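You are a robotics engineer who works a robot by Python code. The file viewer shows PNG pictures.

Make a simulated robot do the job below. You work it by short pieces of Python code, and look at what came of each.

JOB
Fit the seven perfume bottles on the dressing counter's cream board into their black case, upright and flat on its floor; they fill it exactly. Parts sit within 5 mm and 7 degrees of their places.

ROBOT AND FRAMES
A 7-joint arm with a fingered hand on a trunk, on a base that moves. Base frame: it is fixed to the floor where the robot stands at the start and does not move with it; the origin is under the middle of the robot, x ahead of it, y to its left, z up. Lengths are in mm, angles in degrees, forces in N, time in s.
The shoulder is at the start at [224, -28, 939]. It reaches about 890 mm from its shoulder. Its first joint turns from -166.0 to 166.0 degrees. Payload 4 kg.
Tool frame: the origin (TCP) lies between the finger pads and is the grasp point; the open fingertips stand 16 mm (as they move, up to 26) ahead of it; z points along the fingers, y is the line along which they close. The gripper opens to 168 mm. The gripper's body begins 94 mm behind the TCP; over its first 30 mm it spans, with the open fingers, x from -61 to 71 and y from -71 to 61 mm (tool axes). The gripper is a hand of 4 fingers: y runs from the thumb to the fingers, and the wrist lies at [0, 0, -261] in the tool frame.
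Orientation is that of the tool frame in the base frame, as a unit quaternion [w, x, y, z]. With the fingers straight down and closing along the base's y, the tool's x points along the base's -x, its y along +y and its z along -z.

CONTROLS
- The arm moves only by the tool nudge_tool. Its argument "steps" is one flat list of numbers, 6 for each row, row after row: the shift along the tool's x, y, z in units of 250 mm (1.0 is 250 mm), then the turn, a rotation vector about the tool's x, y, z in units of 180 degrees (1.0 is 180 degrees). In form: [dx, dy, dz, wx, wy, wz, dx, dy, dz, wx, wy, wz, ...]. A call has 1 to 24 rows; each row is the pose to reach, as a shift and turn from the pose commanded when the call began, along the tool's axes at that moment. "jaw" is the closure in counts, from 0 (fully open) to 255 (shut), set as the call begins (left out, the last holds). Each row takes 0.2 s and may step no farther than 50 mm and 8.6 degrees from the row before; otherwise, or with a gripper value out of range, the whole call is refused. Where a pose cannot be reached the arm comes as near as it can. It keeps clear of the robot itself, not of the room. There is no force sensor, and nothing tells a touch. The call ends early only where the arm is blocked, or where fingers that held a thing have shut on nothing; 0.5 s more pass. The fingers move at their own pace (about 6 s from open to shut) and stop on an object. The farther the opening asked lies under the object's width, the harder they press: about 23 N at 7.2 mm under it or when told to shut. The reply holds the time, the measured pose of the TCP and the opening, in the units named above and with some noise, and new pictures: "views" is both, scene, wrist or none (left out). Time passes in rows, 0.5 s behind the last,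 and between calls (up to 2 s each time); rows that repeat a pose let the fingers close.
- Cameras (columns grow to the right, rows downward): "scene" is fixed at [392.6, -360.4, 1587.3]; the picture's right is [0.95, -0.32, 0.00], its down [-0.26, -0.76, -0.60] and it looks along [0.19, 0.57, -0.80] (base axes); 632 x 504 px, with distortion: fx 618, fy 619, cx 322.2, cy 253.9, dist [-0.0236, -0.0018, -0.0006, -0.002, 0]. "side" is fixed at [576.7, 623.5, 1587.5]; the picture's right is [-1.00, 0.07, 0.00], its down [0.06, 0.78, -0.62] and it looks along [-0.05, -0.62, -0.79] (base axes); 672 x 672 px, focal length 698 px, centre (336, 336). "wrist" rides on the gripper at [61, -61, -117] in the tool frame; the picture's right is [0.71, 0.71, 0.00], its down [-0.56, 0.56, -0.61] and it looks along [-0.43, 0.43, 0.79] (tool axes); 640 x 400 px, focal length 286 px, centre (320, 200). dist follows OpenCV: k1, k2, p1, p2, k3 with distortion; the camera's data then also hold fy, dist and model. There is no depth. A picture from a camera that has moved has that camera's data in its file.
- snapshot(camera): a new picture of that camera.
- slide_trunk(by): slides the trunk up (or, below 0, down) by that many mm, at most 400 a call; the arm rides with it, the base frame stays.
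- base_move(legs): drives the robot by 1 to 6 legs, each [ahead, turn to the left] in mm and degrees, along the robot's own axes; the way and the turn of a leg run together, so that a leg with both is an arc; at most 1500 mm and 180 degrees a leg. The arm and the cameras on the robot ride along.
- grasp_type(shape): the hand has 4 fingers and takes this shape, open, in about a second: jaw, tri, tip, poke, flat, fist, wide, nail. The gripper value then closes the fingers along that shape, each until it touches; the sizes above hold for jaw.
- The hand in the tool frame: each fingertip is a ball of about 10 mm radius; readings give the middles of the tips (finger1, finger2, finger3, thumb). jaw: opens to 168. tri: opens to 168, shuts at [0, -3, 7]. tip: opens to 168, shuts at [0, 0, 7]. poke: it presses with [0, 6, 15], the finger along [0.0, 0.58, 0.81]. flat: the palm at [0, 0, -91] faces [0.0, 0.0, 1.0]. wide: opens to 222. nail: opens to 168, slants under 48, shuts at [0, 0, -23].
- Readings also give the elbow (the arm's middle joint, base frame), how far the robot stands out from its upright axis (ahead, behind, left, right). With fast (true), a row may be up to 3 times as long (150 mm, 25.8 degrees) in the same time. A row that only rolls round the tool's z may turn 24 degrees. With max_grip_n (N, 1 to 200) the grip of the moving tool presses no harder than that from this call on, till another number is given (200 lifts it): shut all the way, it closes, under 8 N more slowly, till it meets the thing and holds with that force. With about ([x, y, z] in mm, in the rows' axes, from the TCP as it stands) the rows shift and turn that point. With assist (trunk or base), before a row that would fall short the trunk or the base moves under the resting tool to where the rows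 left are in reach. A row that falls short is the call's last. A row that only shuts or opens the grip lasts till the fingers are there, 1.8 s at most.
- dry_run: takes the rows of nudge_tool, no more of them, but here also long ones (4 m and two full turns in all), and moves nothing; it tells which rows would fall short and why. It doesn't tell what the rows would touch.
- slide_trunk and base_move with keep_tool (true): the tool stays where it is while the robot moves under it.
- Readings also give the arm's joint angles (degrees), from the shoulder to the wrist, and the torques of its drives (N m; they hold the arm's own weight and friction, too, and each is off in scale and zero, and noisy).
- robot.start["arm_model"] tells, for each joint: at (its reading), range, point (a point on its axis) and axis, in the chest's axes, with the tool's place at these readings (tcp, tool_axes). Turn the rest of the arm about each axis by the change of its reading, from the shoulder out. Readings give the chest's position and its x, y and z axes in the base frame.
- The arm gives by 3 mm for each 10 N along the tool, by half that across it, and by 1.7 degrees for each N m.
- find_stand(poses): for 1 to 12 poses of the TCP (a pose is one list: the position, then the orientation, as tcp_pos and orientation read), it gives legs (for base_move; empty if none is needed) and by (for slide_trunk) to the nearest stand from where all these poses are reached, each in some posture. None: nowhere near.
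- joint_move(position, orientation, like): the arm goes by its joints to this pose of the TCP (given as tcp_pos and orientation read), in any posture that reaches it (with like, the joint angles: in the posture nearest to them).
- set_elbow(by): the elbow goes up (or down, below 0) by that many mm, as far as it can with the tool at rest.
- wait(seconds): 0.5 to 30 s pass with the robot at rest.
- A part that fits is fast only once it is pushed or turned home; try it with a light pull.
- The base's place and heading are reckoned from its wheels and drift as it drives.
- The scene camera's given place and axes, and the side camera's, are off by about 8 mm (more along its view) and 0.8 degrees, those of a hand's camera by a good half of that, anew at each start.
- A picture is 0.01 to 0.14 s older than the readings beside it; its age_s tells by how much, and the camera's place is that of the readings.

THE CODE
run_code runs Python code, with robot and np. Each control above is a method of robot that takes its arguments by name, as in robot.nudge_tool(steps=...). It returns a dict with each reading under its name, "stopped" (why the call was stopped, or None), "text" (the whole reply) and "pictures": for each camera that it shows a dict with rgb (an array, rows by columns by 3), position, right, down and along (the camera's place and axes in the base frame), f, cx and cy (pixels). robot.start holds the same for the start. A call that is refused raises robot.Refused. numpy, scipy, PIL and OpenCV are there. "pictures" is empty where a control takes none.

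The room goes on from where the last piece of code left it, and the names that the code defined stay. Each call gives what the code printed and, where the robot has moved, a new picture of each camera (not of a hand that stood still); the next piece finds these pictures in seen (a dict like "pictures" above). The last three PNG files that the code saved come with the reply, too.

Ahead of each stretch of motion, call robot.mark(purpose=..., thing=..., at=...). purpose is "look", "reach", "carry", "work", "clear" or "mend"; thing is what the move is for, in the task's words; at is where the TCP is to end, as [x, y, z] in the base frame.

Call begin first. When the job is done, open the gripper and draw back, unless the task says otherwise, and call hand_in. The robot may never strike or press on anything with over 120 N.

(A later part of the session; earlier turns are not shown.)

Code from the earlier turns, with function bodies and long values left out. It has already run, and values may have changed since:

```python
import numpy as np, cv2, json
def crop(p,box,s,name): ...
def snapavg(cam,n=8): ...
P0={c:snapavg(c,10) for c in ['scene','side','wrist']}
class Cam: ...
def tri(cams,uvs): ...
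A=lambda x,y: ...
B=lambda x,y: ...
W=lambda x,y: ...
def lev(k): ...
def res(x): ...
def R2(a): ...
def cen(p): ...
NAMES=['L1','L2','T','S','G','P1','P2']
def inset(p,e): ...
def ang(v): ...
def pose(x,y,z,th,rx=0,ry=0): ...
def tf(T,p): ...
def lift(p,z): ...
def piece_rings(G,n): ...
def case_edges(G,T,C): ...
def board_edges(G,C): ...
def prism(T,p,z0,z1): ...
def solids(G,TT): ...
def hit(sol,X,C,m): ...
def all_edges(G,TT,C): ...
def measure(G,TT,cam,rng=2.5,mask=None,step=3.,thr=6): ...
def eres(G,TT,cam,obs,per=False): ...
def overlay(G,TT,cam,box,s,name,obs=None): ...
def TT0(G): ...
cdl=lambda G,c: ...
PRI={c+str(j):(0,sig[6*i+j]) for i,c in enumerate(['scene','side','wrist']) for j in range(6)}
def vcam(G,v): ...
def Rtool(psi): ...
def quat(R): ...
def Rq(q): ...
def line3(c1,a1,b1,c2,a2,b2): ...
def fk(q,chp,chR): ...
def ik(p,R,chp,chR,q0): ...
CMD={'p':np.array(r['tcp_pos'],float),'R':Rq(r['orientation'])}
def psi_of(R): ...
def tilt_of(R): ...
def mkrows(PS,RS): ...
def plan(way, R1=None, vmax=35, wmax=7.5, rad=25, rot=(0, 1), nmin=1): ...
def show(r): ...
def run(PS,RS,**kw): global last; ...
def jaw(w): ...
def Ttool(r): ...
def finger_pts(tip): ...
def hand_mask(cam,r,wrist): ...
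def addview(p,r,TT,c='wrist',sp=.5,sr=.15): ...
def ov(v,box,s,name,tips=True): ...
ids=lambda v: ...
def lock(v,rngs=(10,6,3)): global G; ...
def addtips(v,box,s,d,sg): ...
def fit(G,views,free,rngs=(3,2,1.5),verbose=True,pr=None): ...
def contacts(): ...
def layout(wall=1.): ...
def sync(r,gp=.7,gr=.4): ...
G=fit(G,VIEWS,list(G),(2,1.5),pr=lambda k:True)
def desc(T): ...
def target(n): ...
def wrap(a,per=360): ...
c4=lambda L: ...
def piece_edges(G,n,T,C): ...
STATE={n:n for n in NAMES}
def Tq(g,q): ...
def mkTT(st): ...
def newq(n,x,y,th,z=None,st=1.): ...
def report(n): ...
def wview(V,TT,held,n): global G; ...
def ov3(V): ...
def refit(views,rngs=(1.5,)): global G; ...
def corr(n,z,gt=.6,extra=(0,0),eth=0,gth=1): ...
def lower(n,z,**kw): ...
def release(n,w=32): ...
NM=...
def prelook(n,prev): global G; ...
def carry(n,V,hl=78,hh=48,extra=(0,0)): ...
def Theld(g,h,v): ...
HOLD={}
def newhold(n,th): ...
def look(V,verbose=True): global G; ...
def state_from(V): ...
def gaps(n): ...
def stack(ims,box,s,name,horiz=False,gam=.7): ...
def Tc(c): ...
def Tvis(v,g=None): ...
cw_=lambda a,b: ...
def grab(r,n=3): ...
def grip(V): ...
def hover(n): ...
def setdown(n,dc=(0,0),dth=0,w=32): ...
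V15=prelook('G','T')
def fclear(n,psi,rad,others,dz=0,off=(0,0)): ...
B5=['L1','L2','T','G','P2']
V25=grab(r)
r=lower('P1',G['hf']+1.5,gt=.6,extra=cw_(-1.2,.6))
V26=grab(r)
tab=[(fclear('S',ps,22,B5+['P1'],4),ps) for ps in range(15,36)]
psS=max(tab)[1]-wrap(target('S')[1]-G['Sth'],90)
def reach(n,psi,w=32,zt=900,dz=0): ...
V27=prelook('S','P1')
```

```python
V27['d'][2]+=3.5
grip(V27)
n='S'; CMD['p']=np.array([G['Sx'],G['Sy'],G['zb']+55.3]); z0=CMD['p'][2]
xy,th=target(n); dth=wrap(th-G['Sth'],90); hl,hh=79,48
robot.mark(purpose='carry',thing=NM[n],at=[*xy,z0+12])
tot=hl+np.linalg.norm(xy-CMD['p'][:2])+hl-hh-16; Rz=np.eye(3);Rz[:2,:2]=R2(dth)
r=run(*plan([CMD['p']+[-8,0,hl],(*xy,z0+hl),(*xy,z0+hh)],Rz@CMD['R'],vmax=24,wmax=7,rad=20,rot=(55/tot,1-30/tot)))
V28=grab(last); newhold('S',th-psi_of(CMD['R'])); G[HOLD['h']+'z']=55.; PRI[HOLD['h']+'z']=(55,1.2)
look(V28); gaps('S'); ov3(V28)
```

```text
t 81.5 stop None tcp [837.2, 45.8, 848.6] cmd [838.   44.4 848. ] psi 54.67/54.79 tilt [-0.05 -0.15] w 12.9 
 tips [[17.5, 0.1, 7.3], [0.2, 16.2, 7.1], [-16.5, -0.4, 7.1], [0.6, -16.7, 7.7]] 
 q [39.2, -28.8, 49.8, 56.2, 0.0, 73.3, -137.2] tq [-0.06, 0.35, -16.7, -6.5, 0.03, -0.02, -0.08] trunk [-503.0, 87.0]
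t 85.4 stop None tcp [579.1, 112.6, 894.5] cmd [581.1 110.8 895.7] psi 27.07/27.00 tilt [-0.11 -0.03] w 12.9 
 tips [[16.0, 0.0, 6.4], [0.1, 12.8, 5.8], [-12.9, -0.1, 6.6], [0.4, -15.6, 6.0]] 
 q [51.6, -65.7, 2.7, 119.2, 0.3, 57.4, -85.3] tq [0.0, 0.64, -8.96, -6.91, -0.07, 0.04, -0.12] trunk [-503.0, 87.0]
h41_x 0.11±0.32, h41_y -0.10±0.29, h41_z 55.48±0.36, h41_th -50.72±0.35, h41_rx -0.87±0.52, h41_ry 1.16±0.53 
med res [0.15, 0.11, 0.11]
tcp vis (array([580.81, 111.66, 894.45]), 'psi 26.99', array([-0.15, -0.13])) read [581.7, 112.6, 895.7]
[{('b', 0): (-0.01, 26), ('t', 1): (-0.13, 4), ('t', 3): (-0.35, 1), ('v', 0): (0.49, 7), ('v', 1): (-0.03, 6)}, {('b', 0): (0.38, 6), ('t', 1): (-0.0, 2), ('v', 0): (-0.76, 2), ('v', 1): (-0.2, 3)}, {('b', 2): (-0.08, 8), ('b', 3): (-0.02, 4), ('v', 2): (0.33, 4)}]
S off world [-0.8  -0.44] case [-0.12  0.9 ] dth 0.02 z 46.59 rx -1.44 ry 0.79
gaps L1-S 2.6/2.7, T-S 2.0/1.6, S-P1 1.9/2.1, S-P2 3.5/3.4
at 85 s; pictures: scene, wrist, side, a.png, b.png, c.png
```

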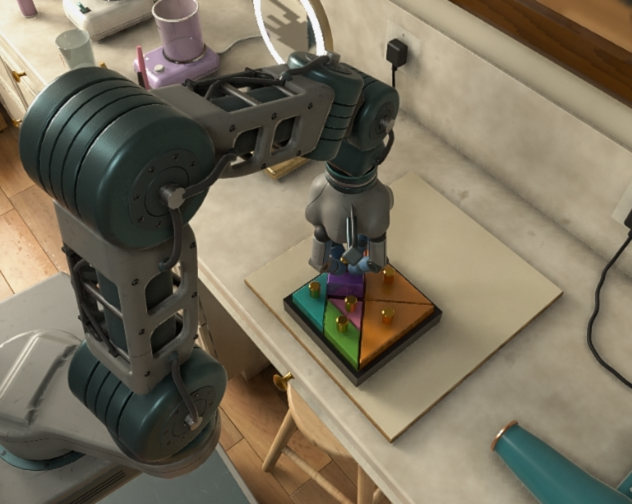

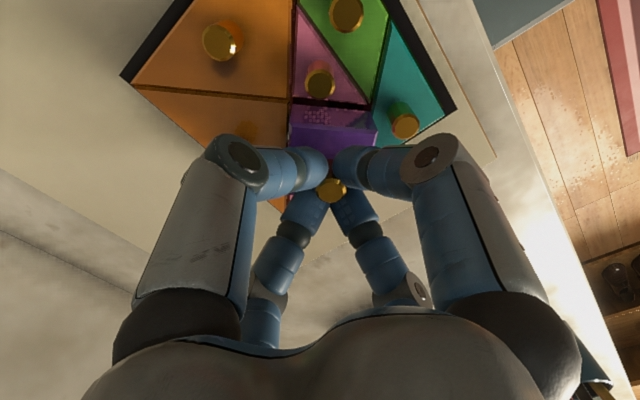

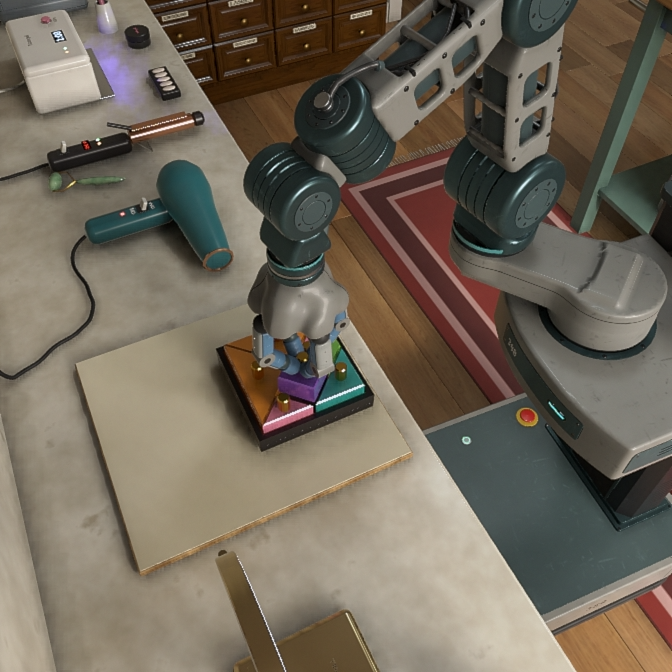

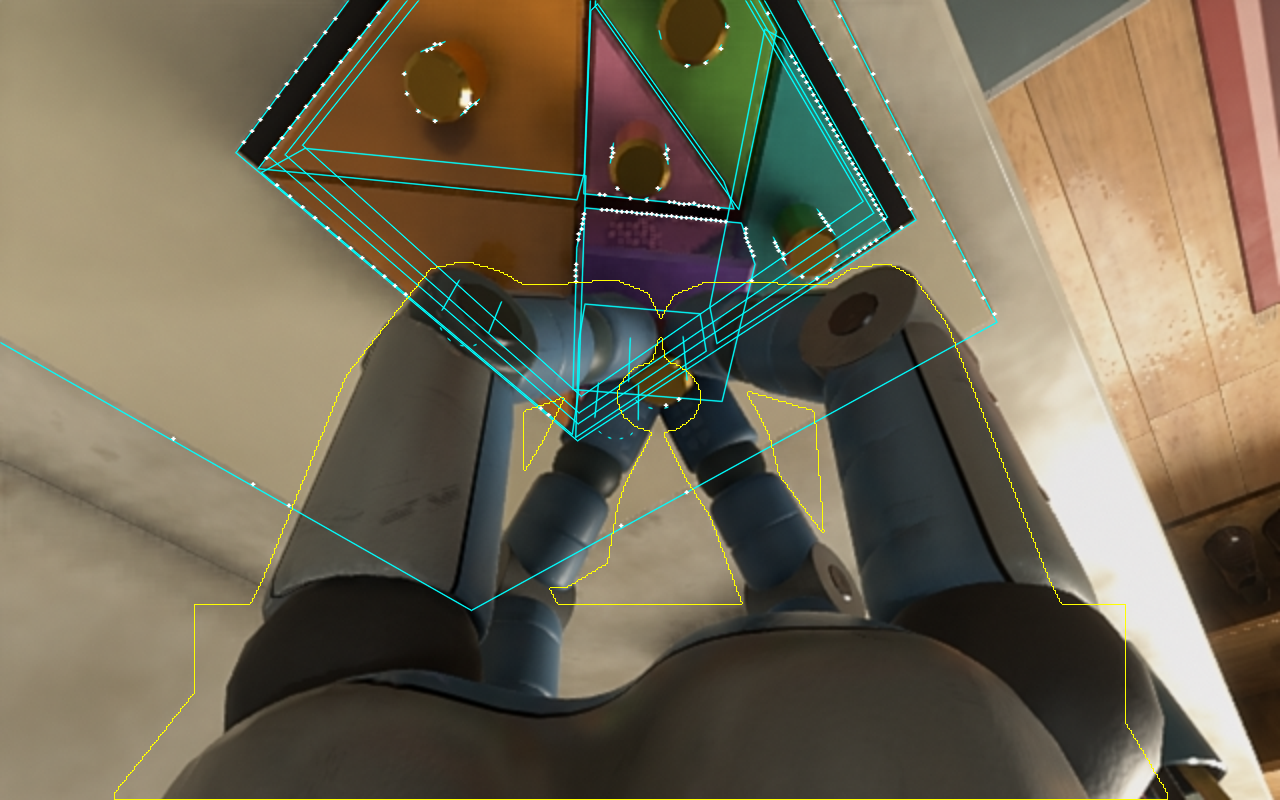

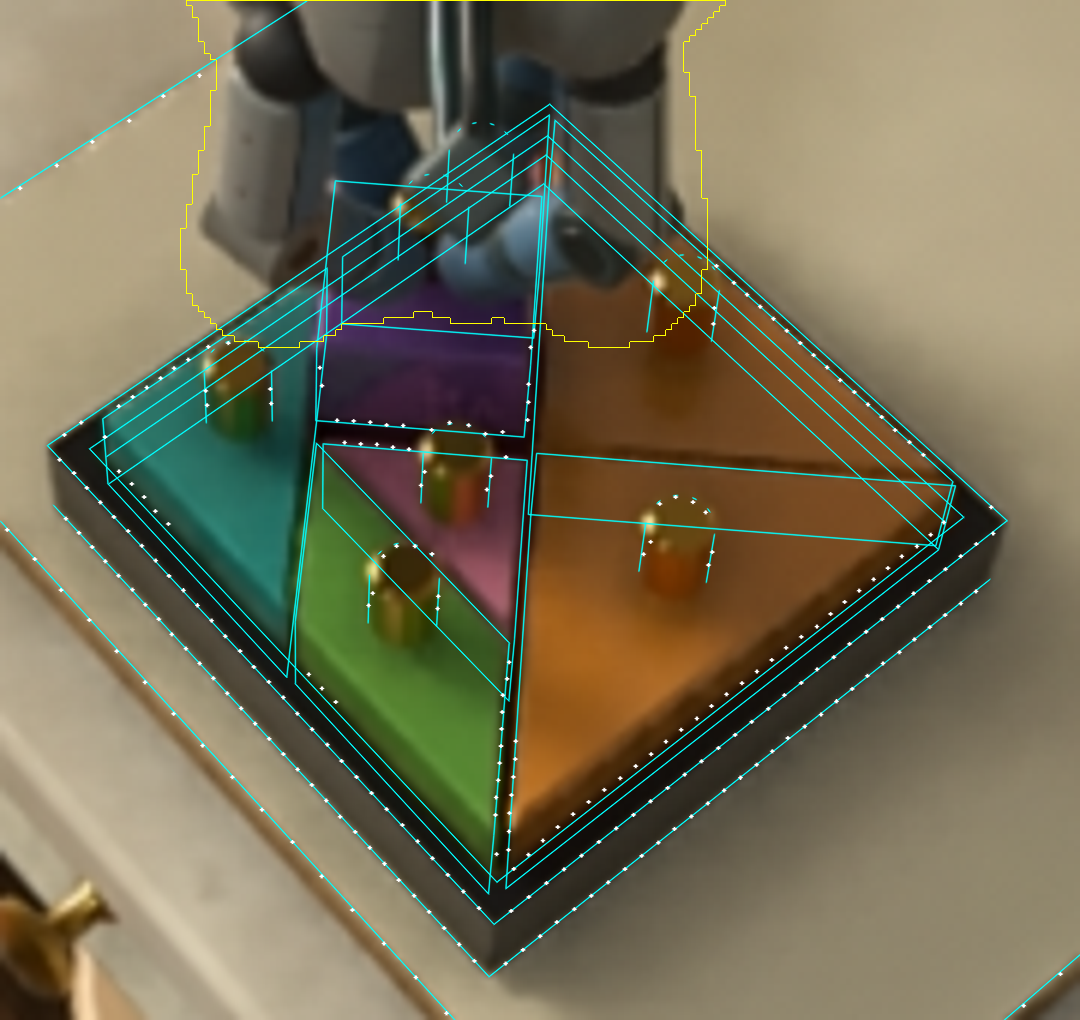

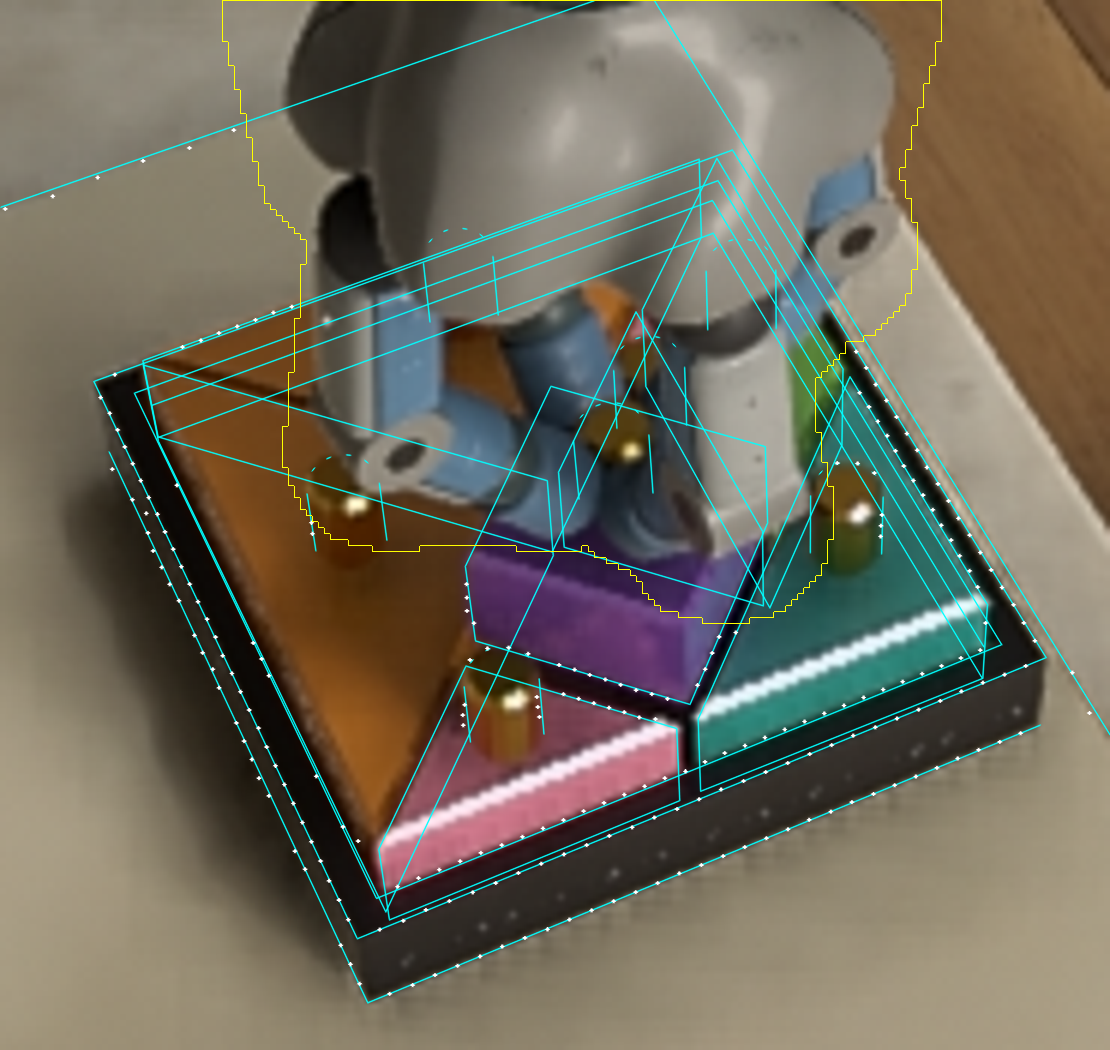

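```python
r=lower('S',31,gt=.7,extra=cw_(0,.5))
V29=grab(r); look(V29); gaps('S'); stack([V29['side']],(205,290,385,460),6,'a.png'); stack([V29['wrist']],(180,0,480,230),4,'b.png')
```

```text
t 87.1 stop None tcp [582.1, 111.6, 880.2] cmd [580.9 110.2 880.1] psi 26.96/26.98 tilt [0.62 0.86] w 12.0 
 tips [[16.0, 0.0, 6.4], [0.1, 12.8, 5.8], [-12.9, -0.1, 6.6], [0.4, -15.6, 6.0]] 
 q [52.4, -65.7, 3.7, 121.1, -0.6, 53.3, -85.4] tq [-0.09, 0.24, -9.09, -6.35, 0.04, -0.05, -0.06] trunk [-503.0, 87.0]
h41_x 0.13±0.30, h41_y -0.16±0.28, h41_z 55.41±0.34, h41_th -50.68±0.33, h41_rx -0.75±0.50, h41_ry 1.29±0.51 
med res [0.14, 0.1, 0.1, 0.16, 0.11, 0.1]
tcp vis (array([582.18, 110.33, 880.98]), 'psi 26.96', array([0.89, 1.07])) read [582.5, 109.8, 880.8]
[{('t', 1): (-0.17, 4), ('t', 3): (-0.31, 1), ('v', 0): (0.73, 5), ('v', 1): (0.24, 4)}, {('t', 1): (-0.12, 1), ('v', 0): (0.13, 2), ('v', 1): (-0.44, 2)}, {('t', 1): (0.34, 1), ('v', 2): (0.21, 2)}]
S off world [ 1.48 -0.6 ] case [-1.09 -1.17] dth 0.03 z 33.17 rx -0.18 ry -0.08
gaps L1-S 0.4/0.5, T-S 4.1/3.8, S-P1 2.7/2.9, S-P2 2.7/2.6
at 87 s; pictures: scene, wrist, side, a.png, b.png
```

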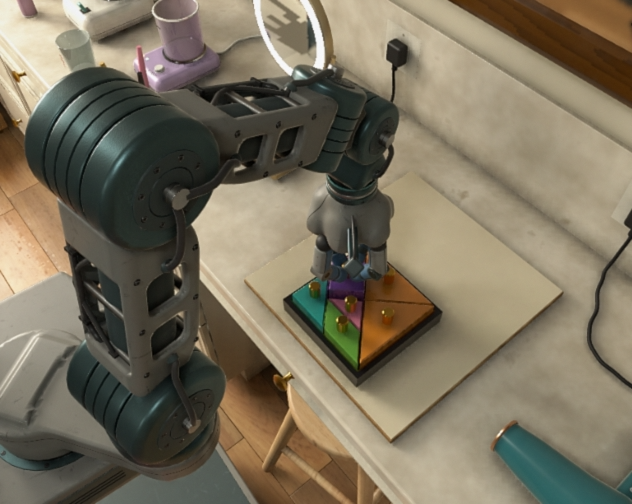

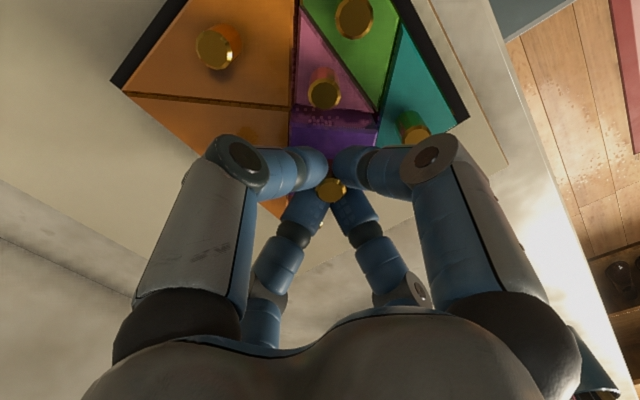

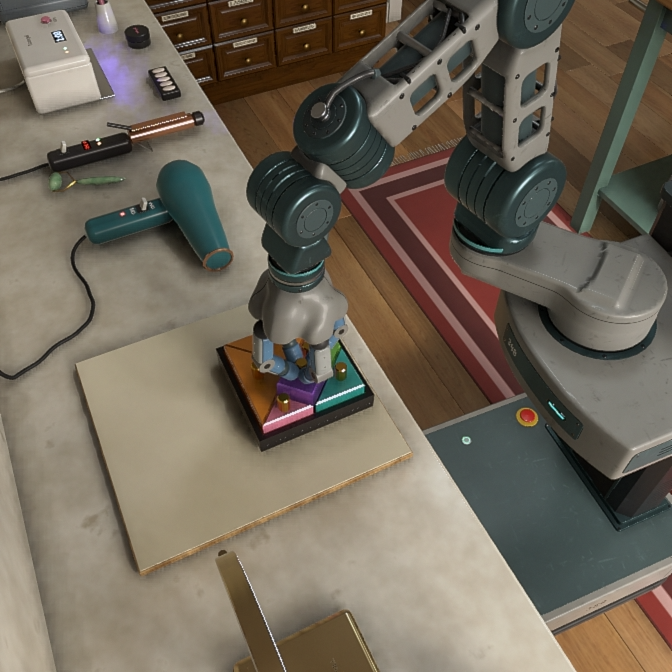

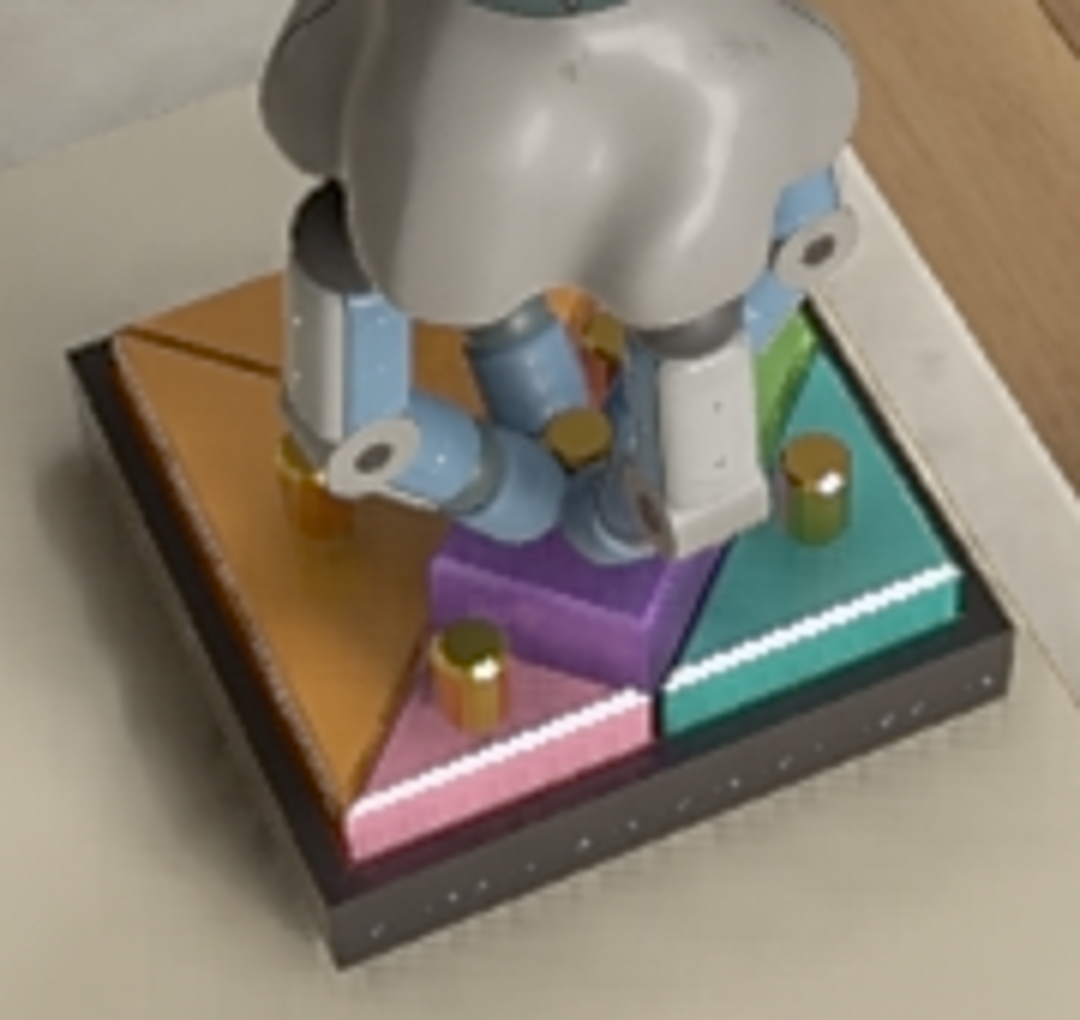

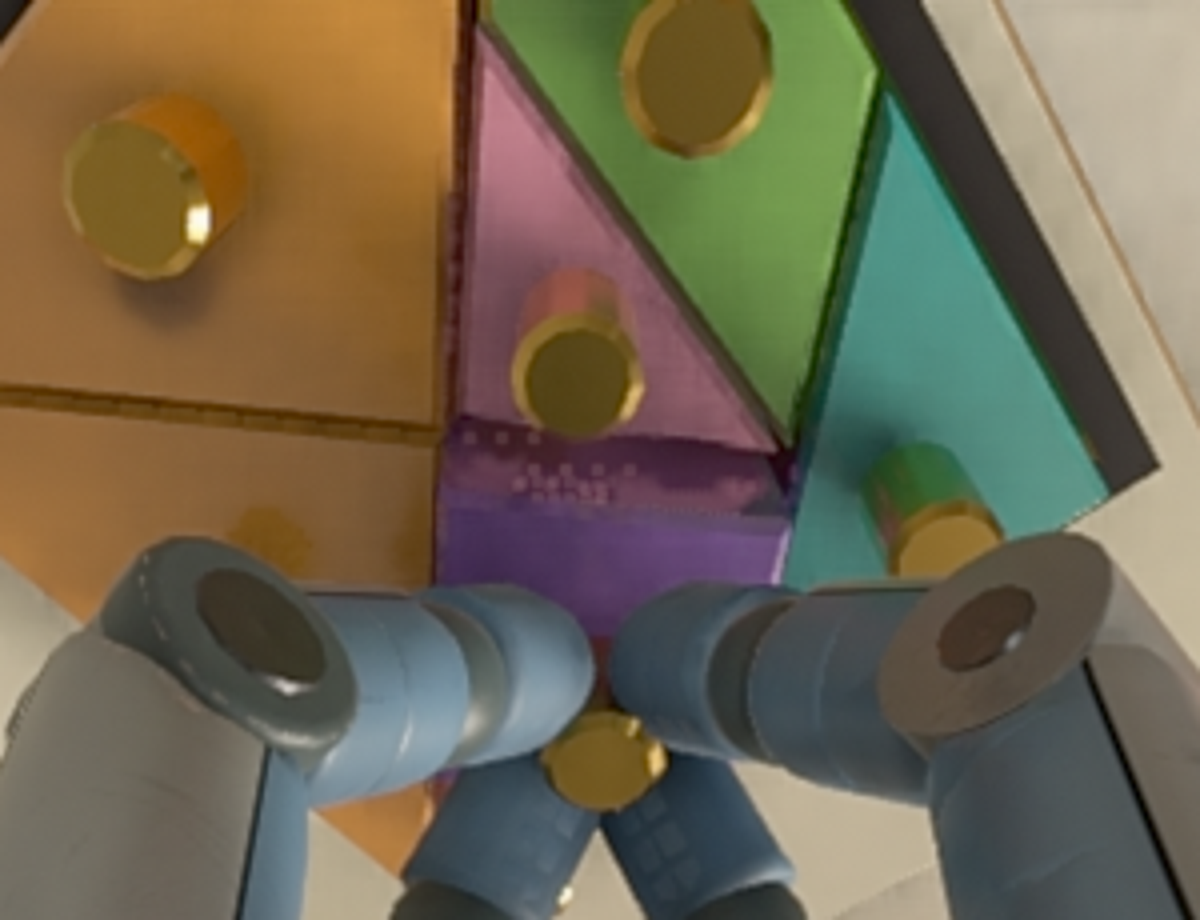

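```python
r=lower('S',G['hf']+2,gt=0,extra=cw_(-.2,-.2))
V30=grab(r); look(V30); gaps('S'); stack([V30['side']],(205,290,385,460),6,'a.png'); stack([V30['wrist']],(180,0,480,230),4,'b.png')
```

```text
t 88.8 stop None tcp [579.5, 112.3, 862.6] cmd [579.7 110.6 860.8] psi 26.96/26.96 tilt [0.62 0.86] w 12.6 
 tips [[16.0, 0.0, 6.4], [0.1, 12.8, 5.8], [-12.9, -0.1, 6.6], [0.4, -15.6, 6.0]] 
 q [52.3, -66.1, 5.7, 123.2, -0.5, 49.4, -85.0] tq [0.27, 0.57, -8.76, -6.31, -0.04, -0.05, -0.12] trunk [-503.0, 87.0]
h41_x -0.12±0.29, h41_y -0.31±0.20, h41_z 55.74±0.30, h41_th -50.72±0.34, h41_rx -0.47±0.33, h41_ry 0.76±0.48 
med res [0.14, 0.11, 0.1, 0.17, 0.11, 0.1, 0.13, 0.13, 0.1]
tcp vis (array([579.97, 111.72, 861.41]), 'psi 27.04', array([0.96, 1.03])) read [581.3, 112.2, 861.3]
[{('t', 1): (0.79, 4)}, {}, {}]
S off world [-0.53  0.93] case [1.05 0.15] dth 0.07 z 13.26 rx 0.27 ry -0.49
gaps L1-S 2.9/2.9, T-S 1.7/1.3, S-P1 3.3/3.5, S-P2 2.1/2.0
at 89 s; pictures: scene, wrist, side, a.png, b.png
```

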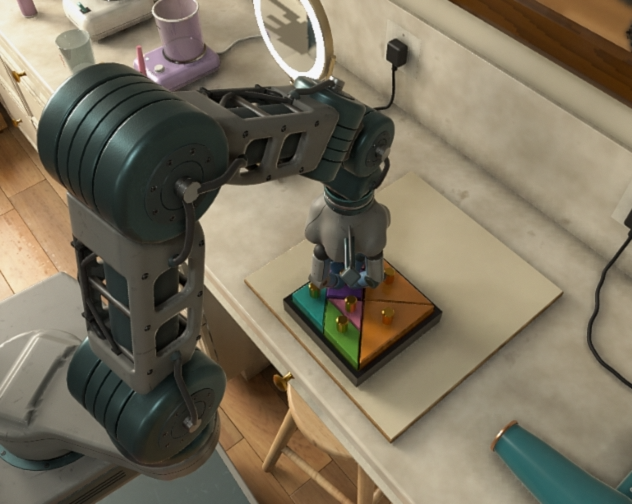

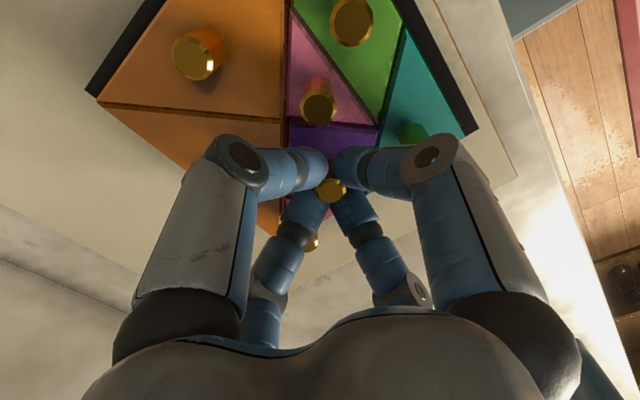

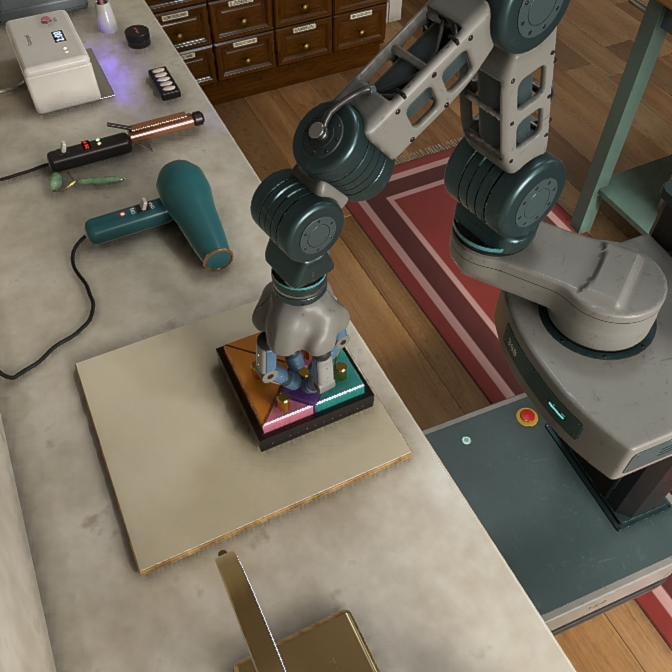

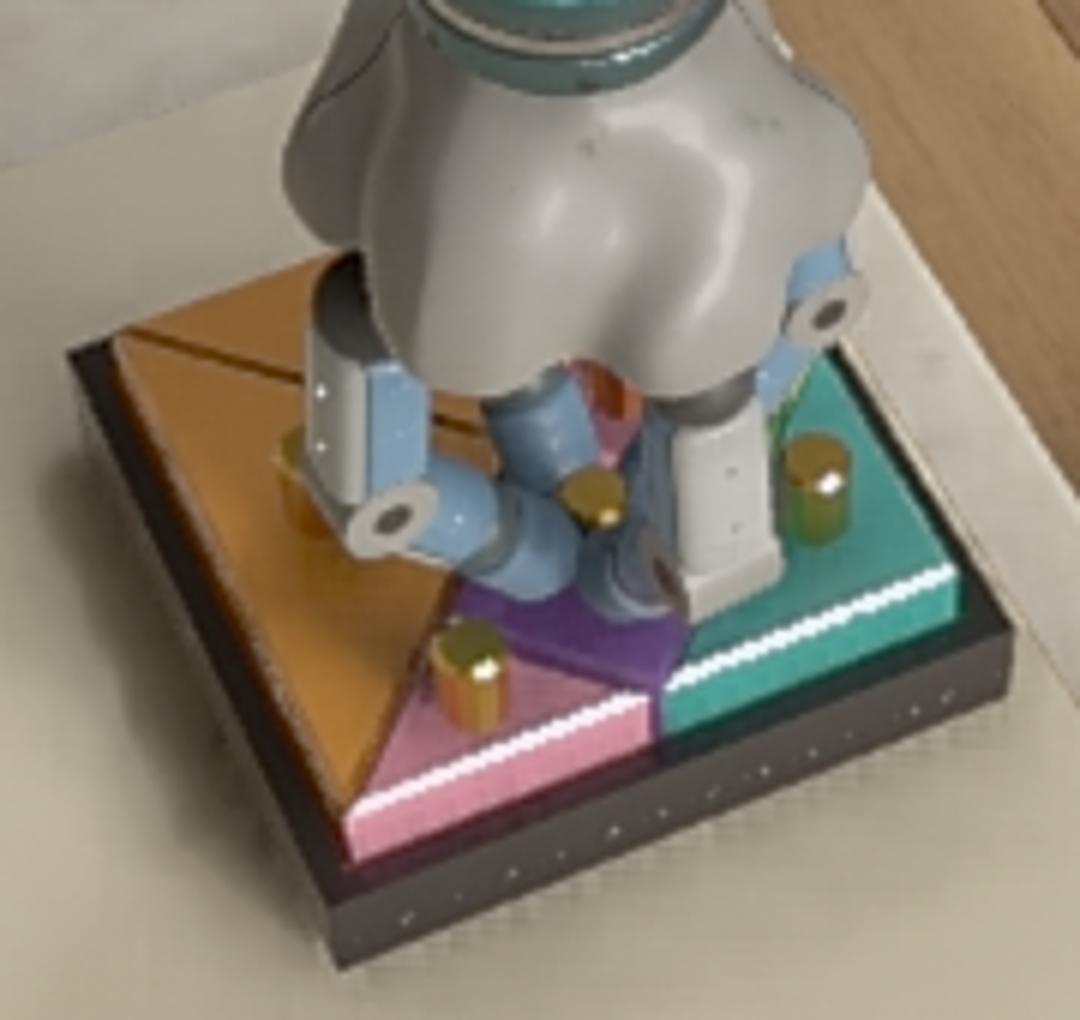

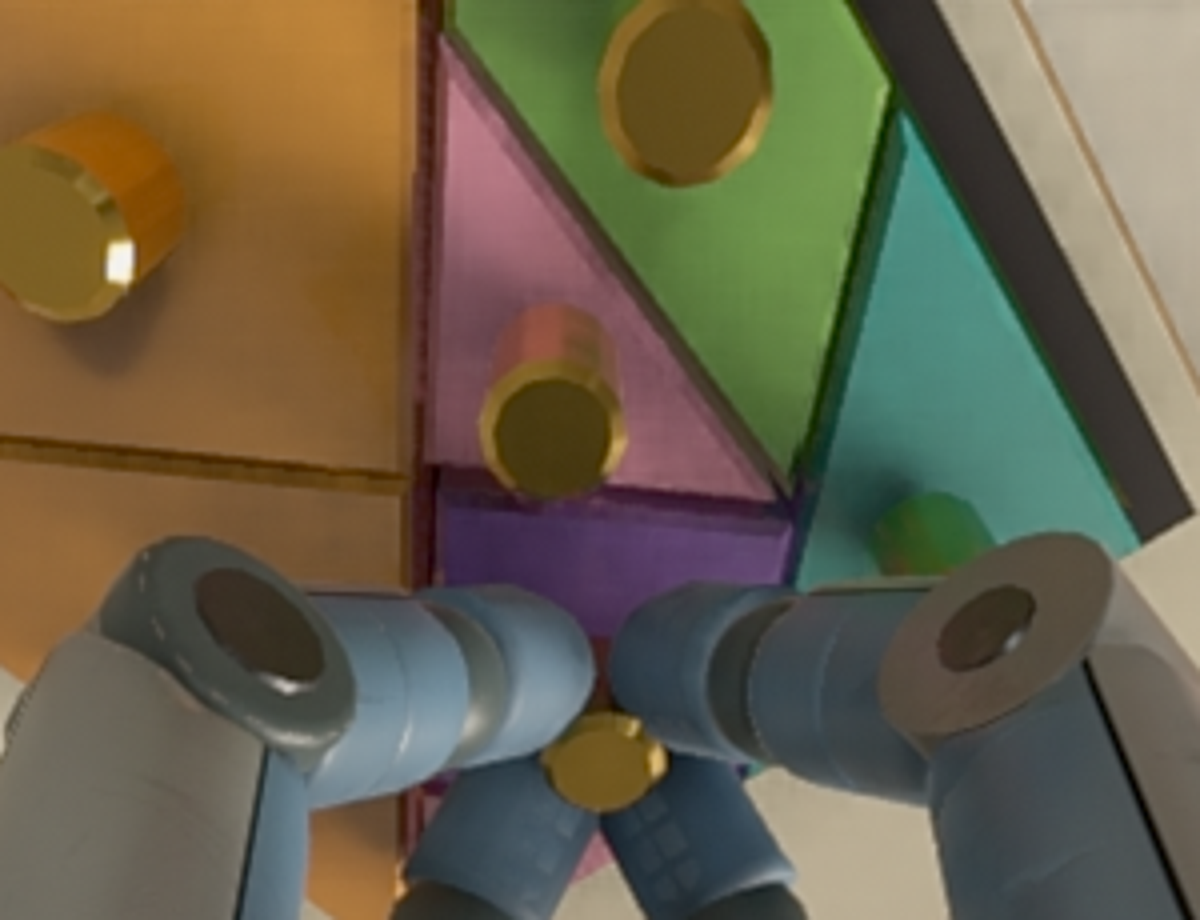

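```python
setdown('S',(-.6,-.3),0,w=24)
sync(last,.8,.3)
robot.mark(purpose='clear',thing='black case with the seven perfume bottles',at=[470,215,1030])
p=CMD['p'].copy()
r=run([p+[0,0,d] for d in (5,16,32)],[CMD['R']]*3)
r=run(*plan([CMD['p']+[-10,10,55],(470,215,1030)],Rtool(20),vmax=16,rad=40),jaw=0)
VF=grab(r,6)
stack([VF['side']],(205,290,385,460),6,'a.png',gam=.85); stack([VF['scene']],(275,225,455,395),6,'b.png',gam=.85)
```

```text
t 89.5 stop None tcp [580.5, 112.1, 861.9] cmd [580.2 110.2 859.1] psi 27.08/26.96 tilt [0.79 1.13] w 12.6 
 tips [[16.0, 0.0, 6.4], [0.1, 12.8, 5.8], [-12.9, -0.1, 6.6], [0.4, -15.6, 6.0]] 
 q [52.5, -65.9, 5.8, 123.2, -0.6, 49.2, -85.3] tq [0.08, 0.78, -8.16, -5.71, -0.01, 0.16, -0.06] trunk [-503.0, 87.0]
t 90.8 stop None tcp [580.3, 111.8, 861.8] cmd [580.2 110.2 859.1] psi 27.08/26.96 tilt [0.59 0.97] w 23.5 
 tips [[21.5, -0.3, 6.9], [0.5, 20.8, 7.3], [-20.9, 0.6, 6.0], [0.2, -21.2, 6.3]] 
 q [52.5, -65.9, 5.8, 123.3, -0.5, 49.2, -85.3] tq [0.01, 0.5, -8.47, -6.12, 0.02, -0.06, -0.08] trunk [-503.0, 87.0]
t 91.9 stop None tcp [581.3, 111.9, 891.1] cmd [580.3 111.5 893.3] psi 27.19/26.99 tilt [0.7  0.99] w 23.5 
 tips [[21.5, -0.3, 6.9], [0.5, 20.8, 7.3], [-20.9, 0.6, 6.0], [0.2, -21.2, 6.3]] 
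 q [51.9, -65.2, 2.2, 120.5, -0.6, 55.4, -85.3] tq [0.46, 1.15, -8.31, -6.55, 0.03, 0.0, -0.15] trunk [-503.0, 87.0]
t 95.4 stop None tcp [471.3, 215.8, 1027.4] cmd [ 470.  215. 1030.] psi 20.04/20.00 tilt [0.23 0.04] w 166.9 
 tips [[94.0, 0.0, 5.5], [-0.1, 93.2, 7.2], [-92.8, 0.6, 6.3], [-0.4, -94.0, 5.3]] 
 q [32.6, -75.6, -15.8, 111.1, 5.6, 83.9, -54.7] tq [0.0, 0.99, -4.72, -7.16, -0.04, 0.04, -0.07] trunk [-503.0, 87.0]
at 95 s; pictures: scene, wrist, side, a.png, b.png
```

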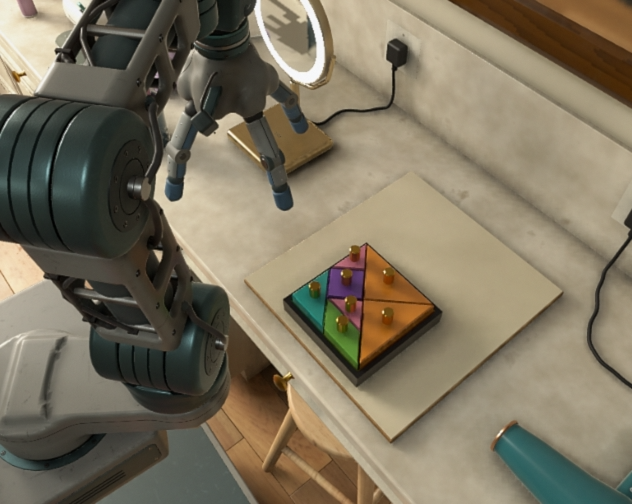

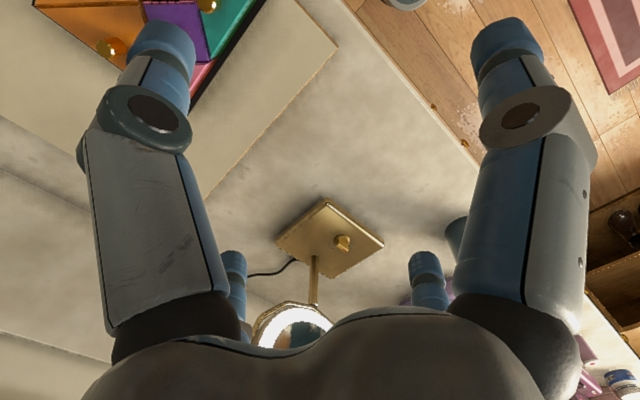

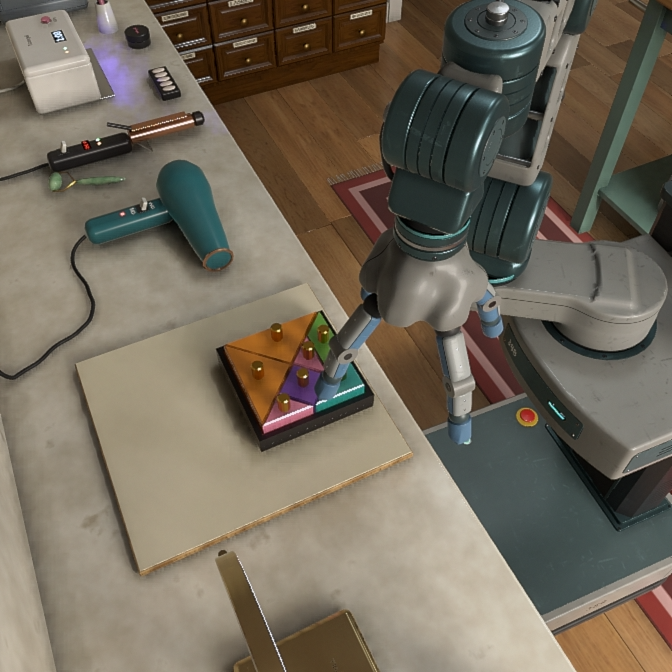

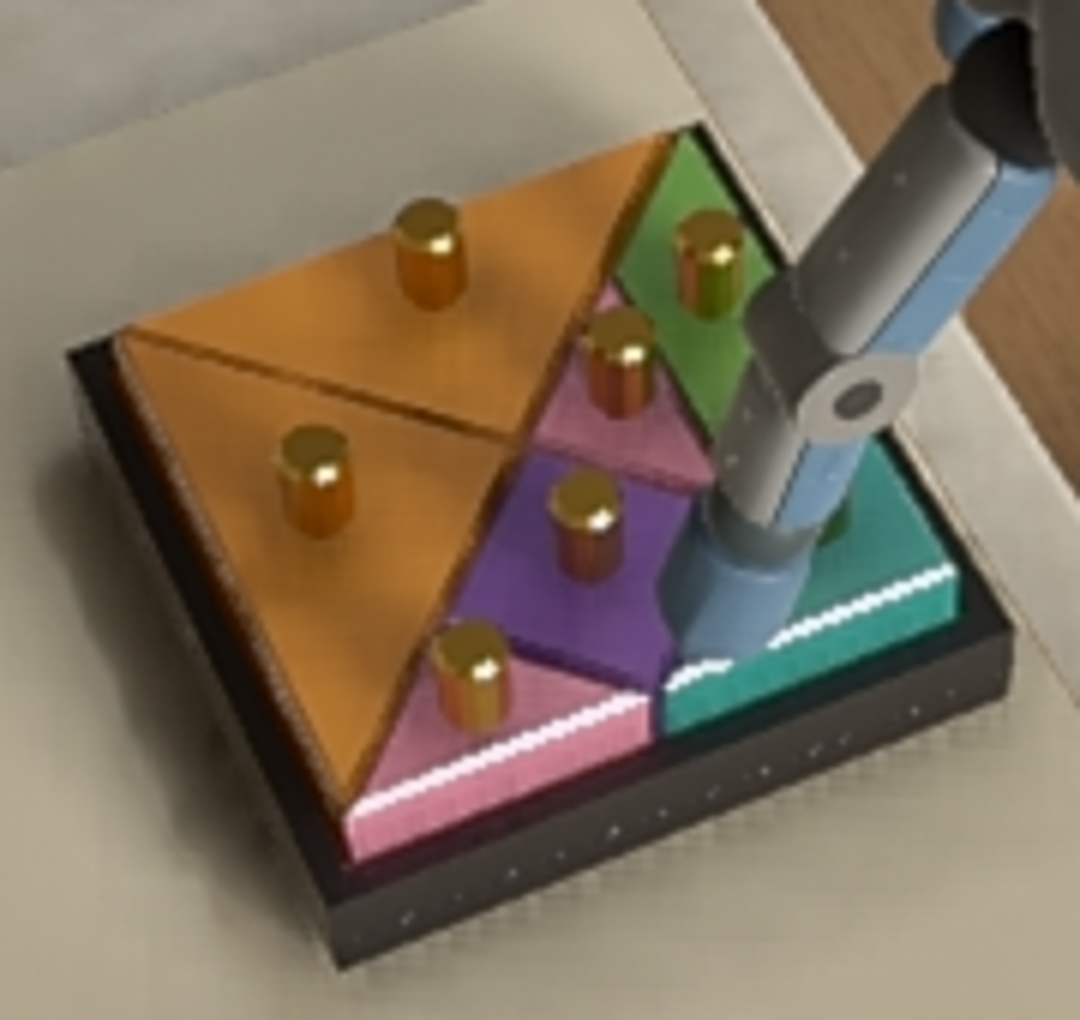

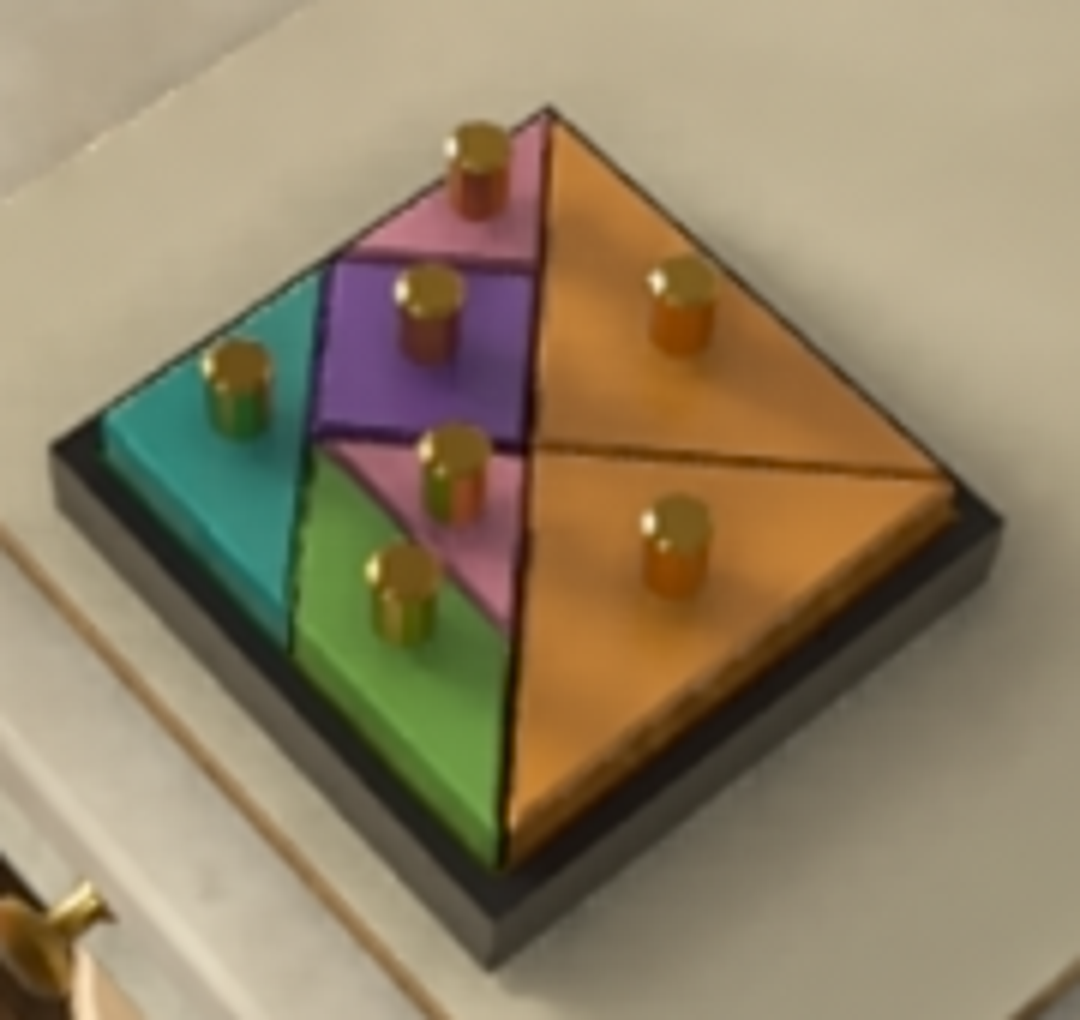

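```python
ks=[]
for n in NAMES:
    q=STATE[n]; newq(n,G[q+'x'],G[q+'y'],G[q+'th'],G['hf']); q=STATE[n]
    PRI[q+'z']=(G['hf'],5); PRI[q+'th']=(G[q+'th'],2)
    ks+=[q+k for k in ('x','y','z','th')]
TT=mkTT(STATE); vs=[addview(VF[c],VF['r'],TT,c) for c in ('scene','side')]
k0=np.array([G['kx'],G['ky'],G['kth']])
G=fit(G,vs,ks+['kx','ky','kth'],(2.5,1.5),pr=lambda k:k.endswith('z'))
for n in NAMES: report(n)
print('floor',round(G['hf'],2),'case moved',(np.array([G['kx'],G['ky'],G['kth']])-k0).round(2))
stack([P0['side'],VF['side']],(0,0,672,672),1,'a.png',True,1); stack([P0['scene'],VF['scene']],(0,0,632,504),1,'b.png',True,1)
```

```text
q46L1_z 11.91±0.47, q47L2_z 12.03±0.41, q48T_z 14.29±0.95, q49S_z 13.53±0.84, q50G_z 12.18±0.62, q51P1_z 12.67±0.59, q52P2_z 11.49±0.60 
med res [0.1, 0.08]
L1 off world [ 0.91 -0.27] case [-0.58 -0.75] dth 0.14 z 11.91 rx 0.00 ry 0.00
L2 off world [ 1.47 -0.12] case [-0.64 -1.32] dth 0.20 z 12.03 rx 0.00 ry 0.00
T off world [-1.32  1.09] case [1.49 0.84] dth -2.09 z 14.29 rx 0.00 ry 0.00
S off world [-0.59  1.23] case [1.36 0.1 ] dth -0.62 z 13.53 rx 0.00 ry 0.00
G off world [-1.01 -0.69] case [-0.28  1.2 ] dth -0.65 z 12.18 rx 0.00 ry 0.00
P1 off world [-0.38 -1.5 ] case [-1.27  0.9 ] dth -0.65 z 12.67 rx 0.00 ry 0.00
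P2 off world [1.18 1.86] case [ 1.31 -1.78] dth -0.11 z 11.49 rx 0.00 ry 0.00
floor 11.86 case moved [0.   0.11 0.  ]
at 95 s; pictures: a.png, b.png
```

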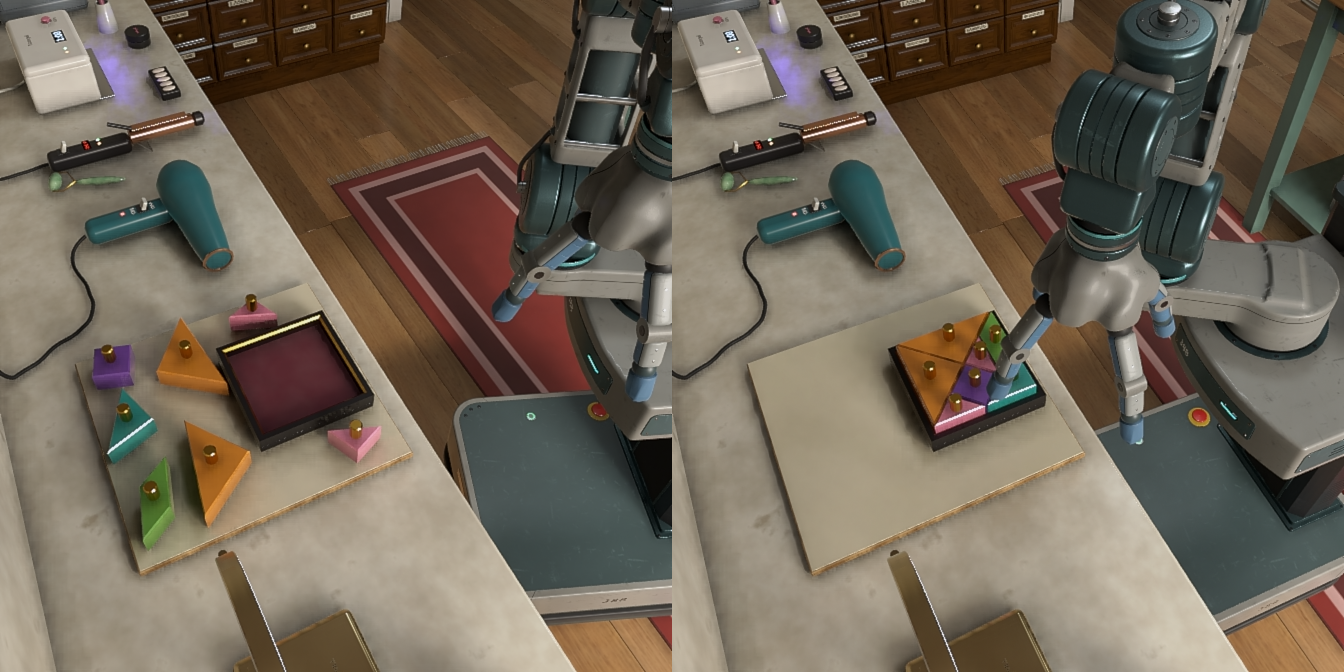

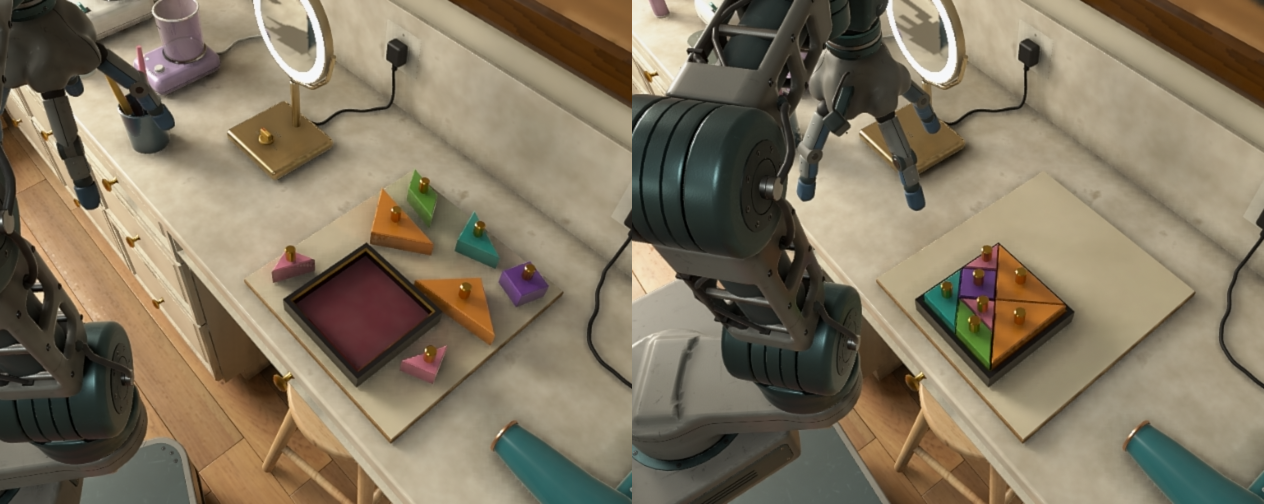

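```python
mk=np.zeros((672,672),np.uint8)
cv2.fillPoly(mk,[np.array([(205+x/6,290+y/6) for x,y in [(940,70),(735,290),(650,570),(680,665),(770,660),(830,520),(930,390),(1080,180),(1080,0)]]).round().astype(np.int32)],1)
vs[1]['mask']=cv2.dilate(mk,np.ones((5,5)))>0
ve=addview(V27['side'],V27['r'],TT,'side'); ve['keep']=lambda k:k[0]=='T'
G=fit(G,vs+[ve],ks,(2.5,1.5),pr=lambda k:k.endswith('z'))
for n in NAMES: report(n)
def shift(a,b,box):
    f=lambda p:np.ascontiguousarray(p['f32'][box[1]:box[3],box[0]:box[2],0]); 
    return cv2.findTransformECC(f(a),f(b),np.eye(2,3,dtype=np.float32),cv2.MOTION_TRANSLATION)[1][:,2].round(2)
print('teal cap shift since it was set, px',shift(V15['scene'],VF['scene'],(305,279,325,299)))
```

```text
q46L1_z 11.89±0.46, q47L2_z 12.01±0.41, q48T_z 14.37±0.48, q49S_z 12.74±0.54, q50G_z 12.17±0.62, q51P1_z 12.70±0.57, q52P2_z 12.16±0.50 
med res [0.11, 0.09, 0.17]
L1 off world [ 0.95 -0.33] case [-0.65 -0.77] dth 0.16 z 11.89 rx 0.00 ry 0.00
L2 off world [ 1.52 -0.12] case [-0.67 -1.38] dth 0.17 z 12.01 rx 0.00 ry 0.00
T off world [-1.33  2.03] case [2.37 0.51] dth -0.46 z 14.37 rx 0.00 ry 0.00
S off world [-0.76  0.59] case [0.83 0.49] dth -0.56 z 12.74 rx 0.00 ry 0.00
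G off world [-1.02 -0.68] case [-0.27  1.19] dth -0.67 z 12.17 rx 0.00 ry 0.00
P1 off world [-0.74 -1.41] case [-1.05  1.2 ] dth -0.95 z 12.70 rx 0.00 ry 0.00
P2 off world [1.06 1.44] case [ 0.96 -1.51] dth 0.22 z 12.16 rx 0.00 ry 0.00
teal cap shift since it was set, px [0.47 1.24]
at 95 s; pictures: none, as the robot has not moved
```

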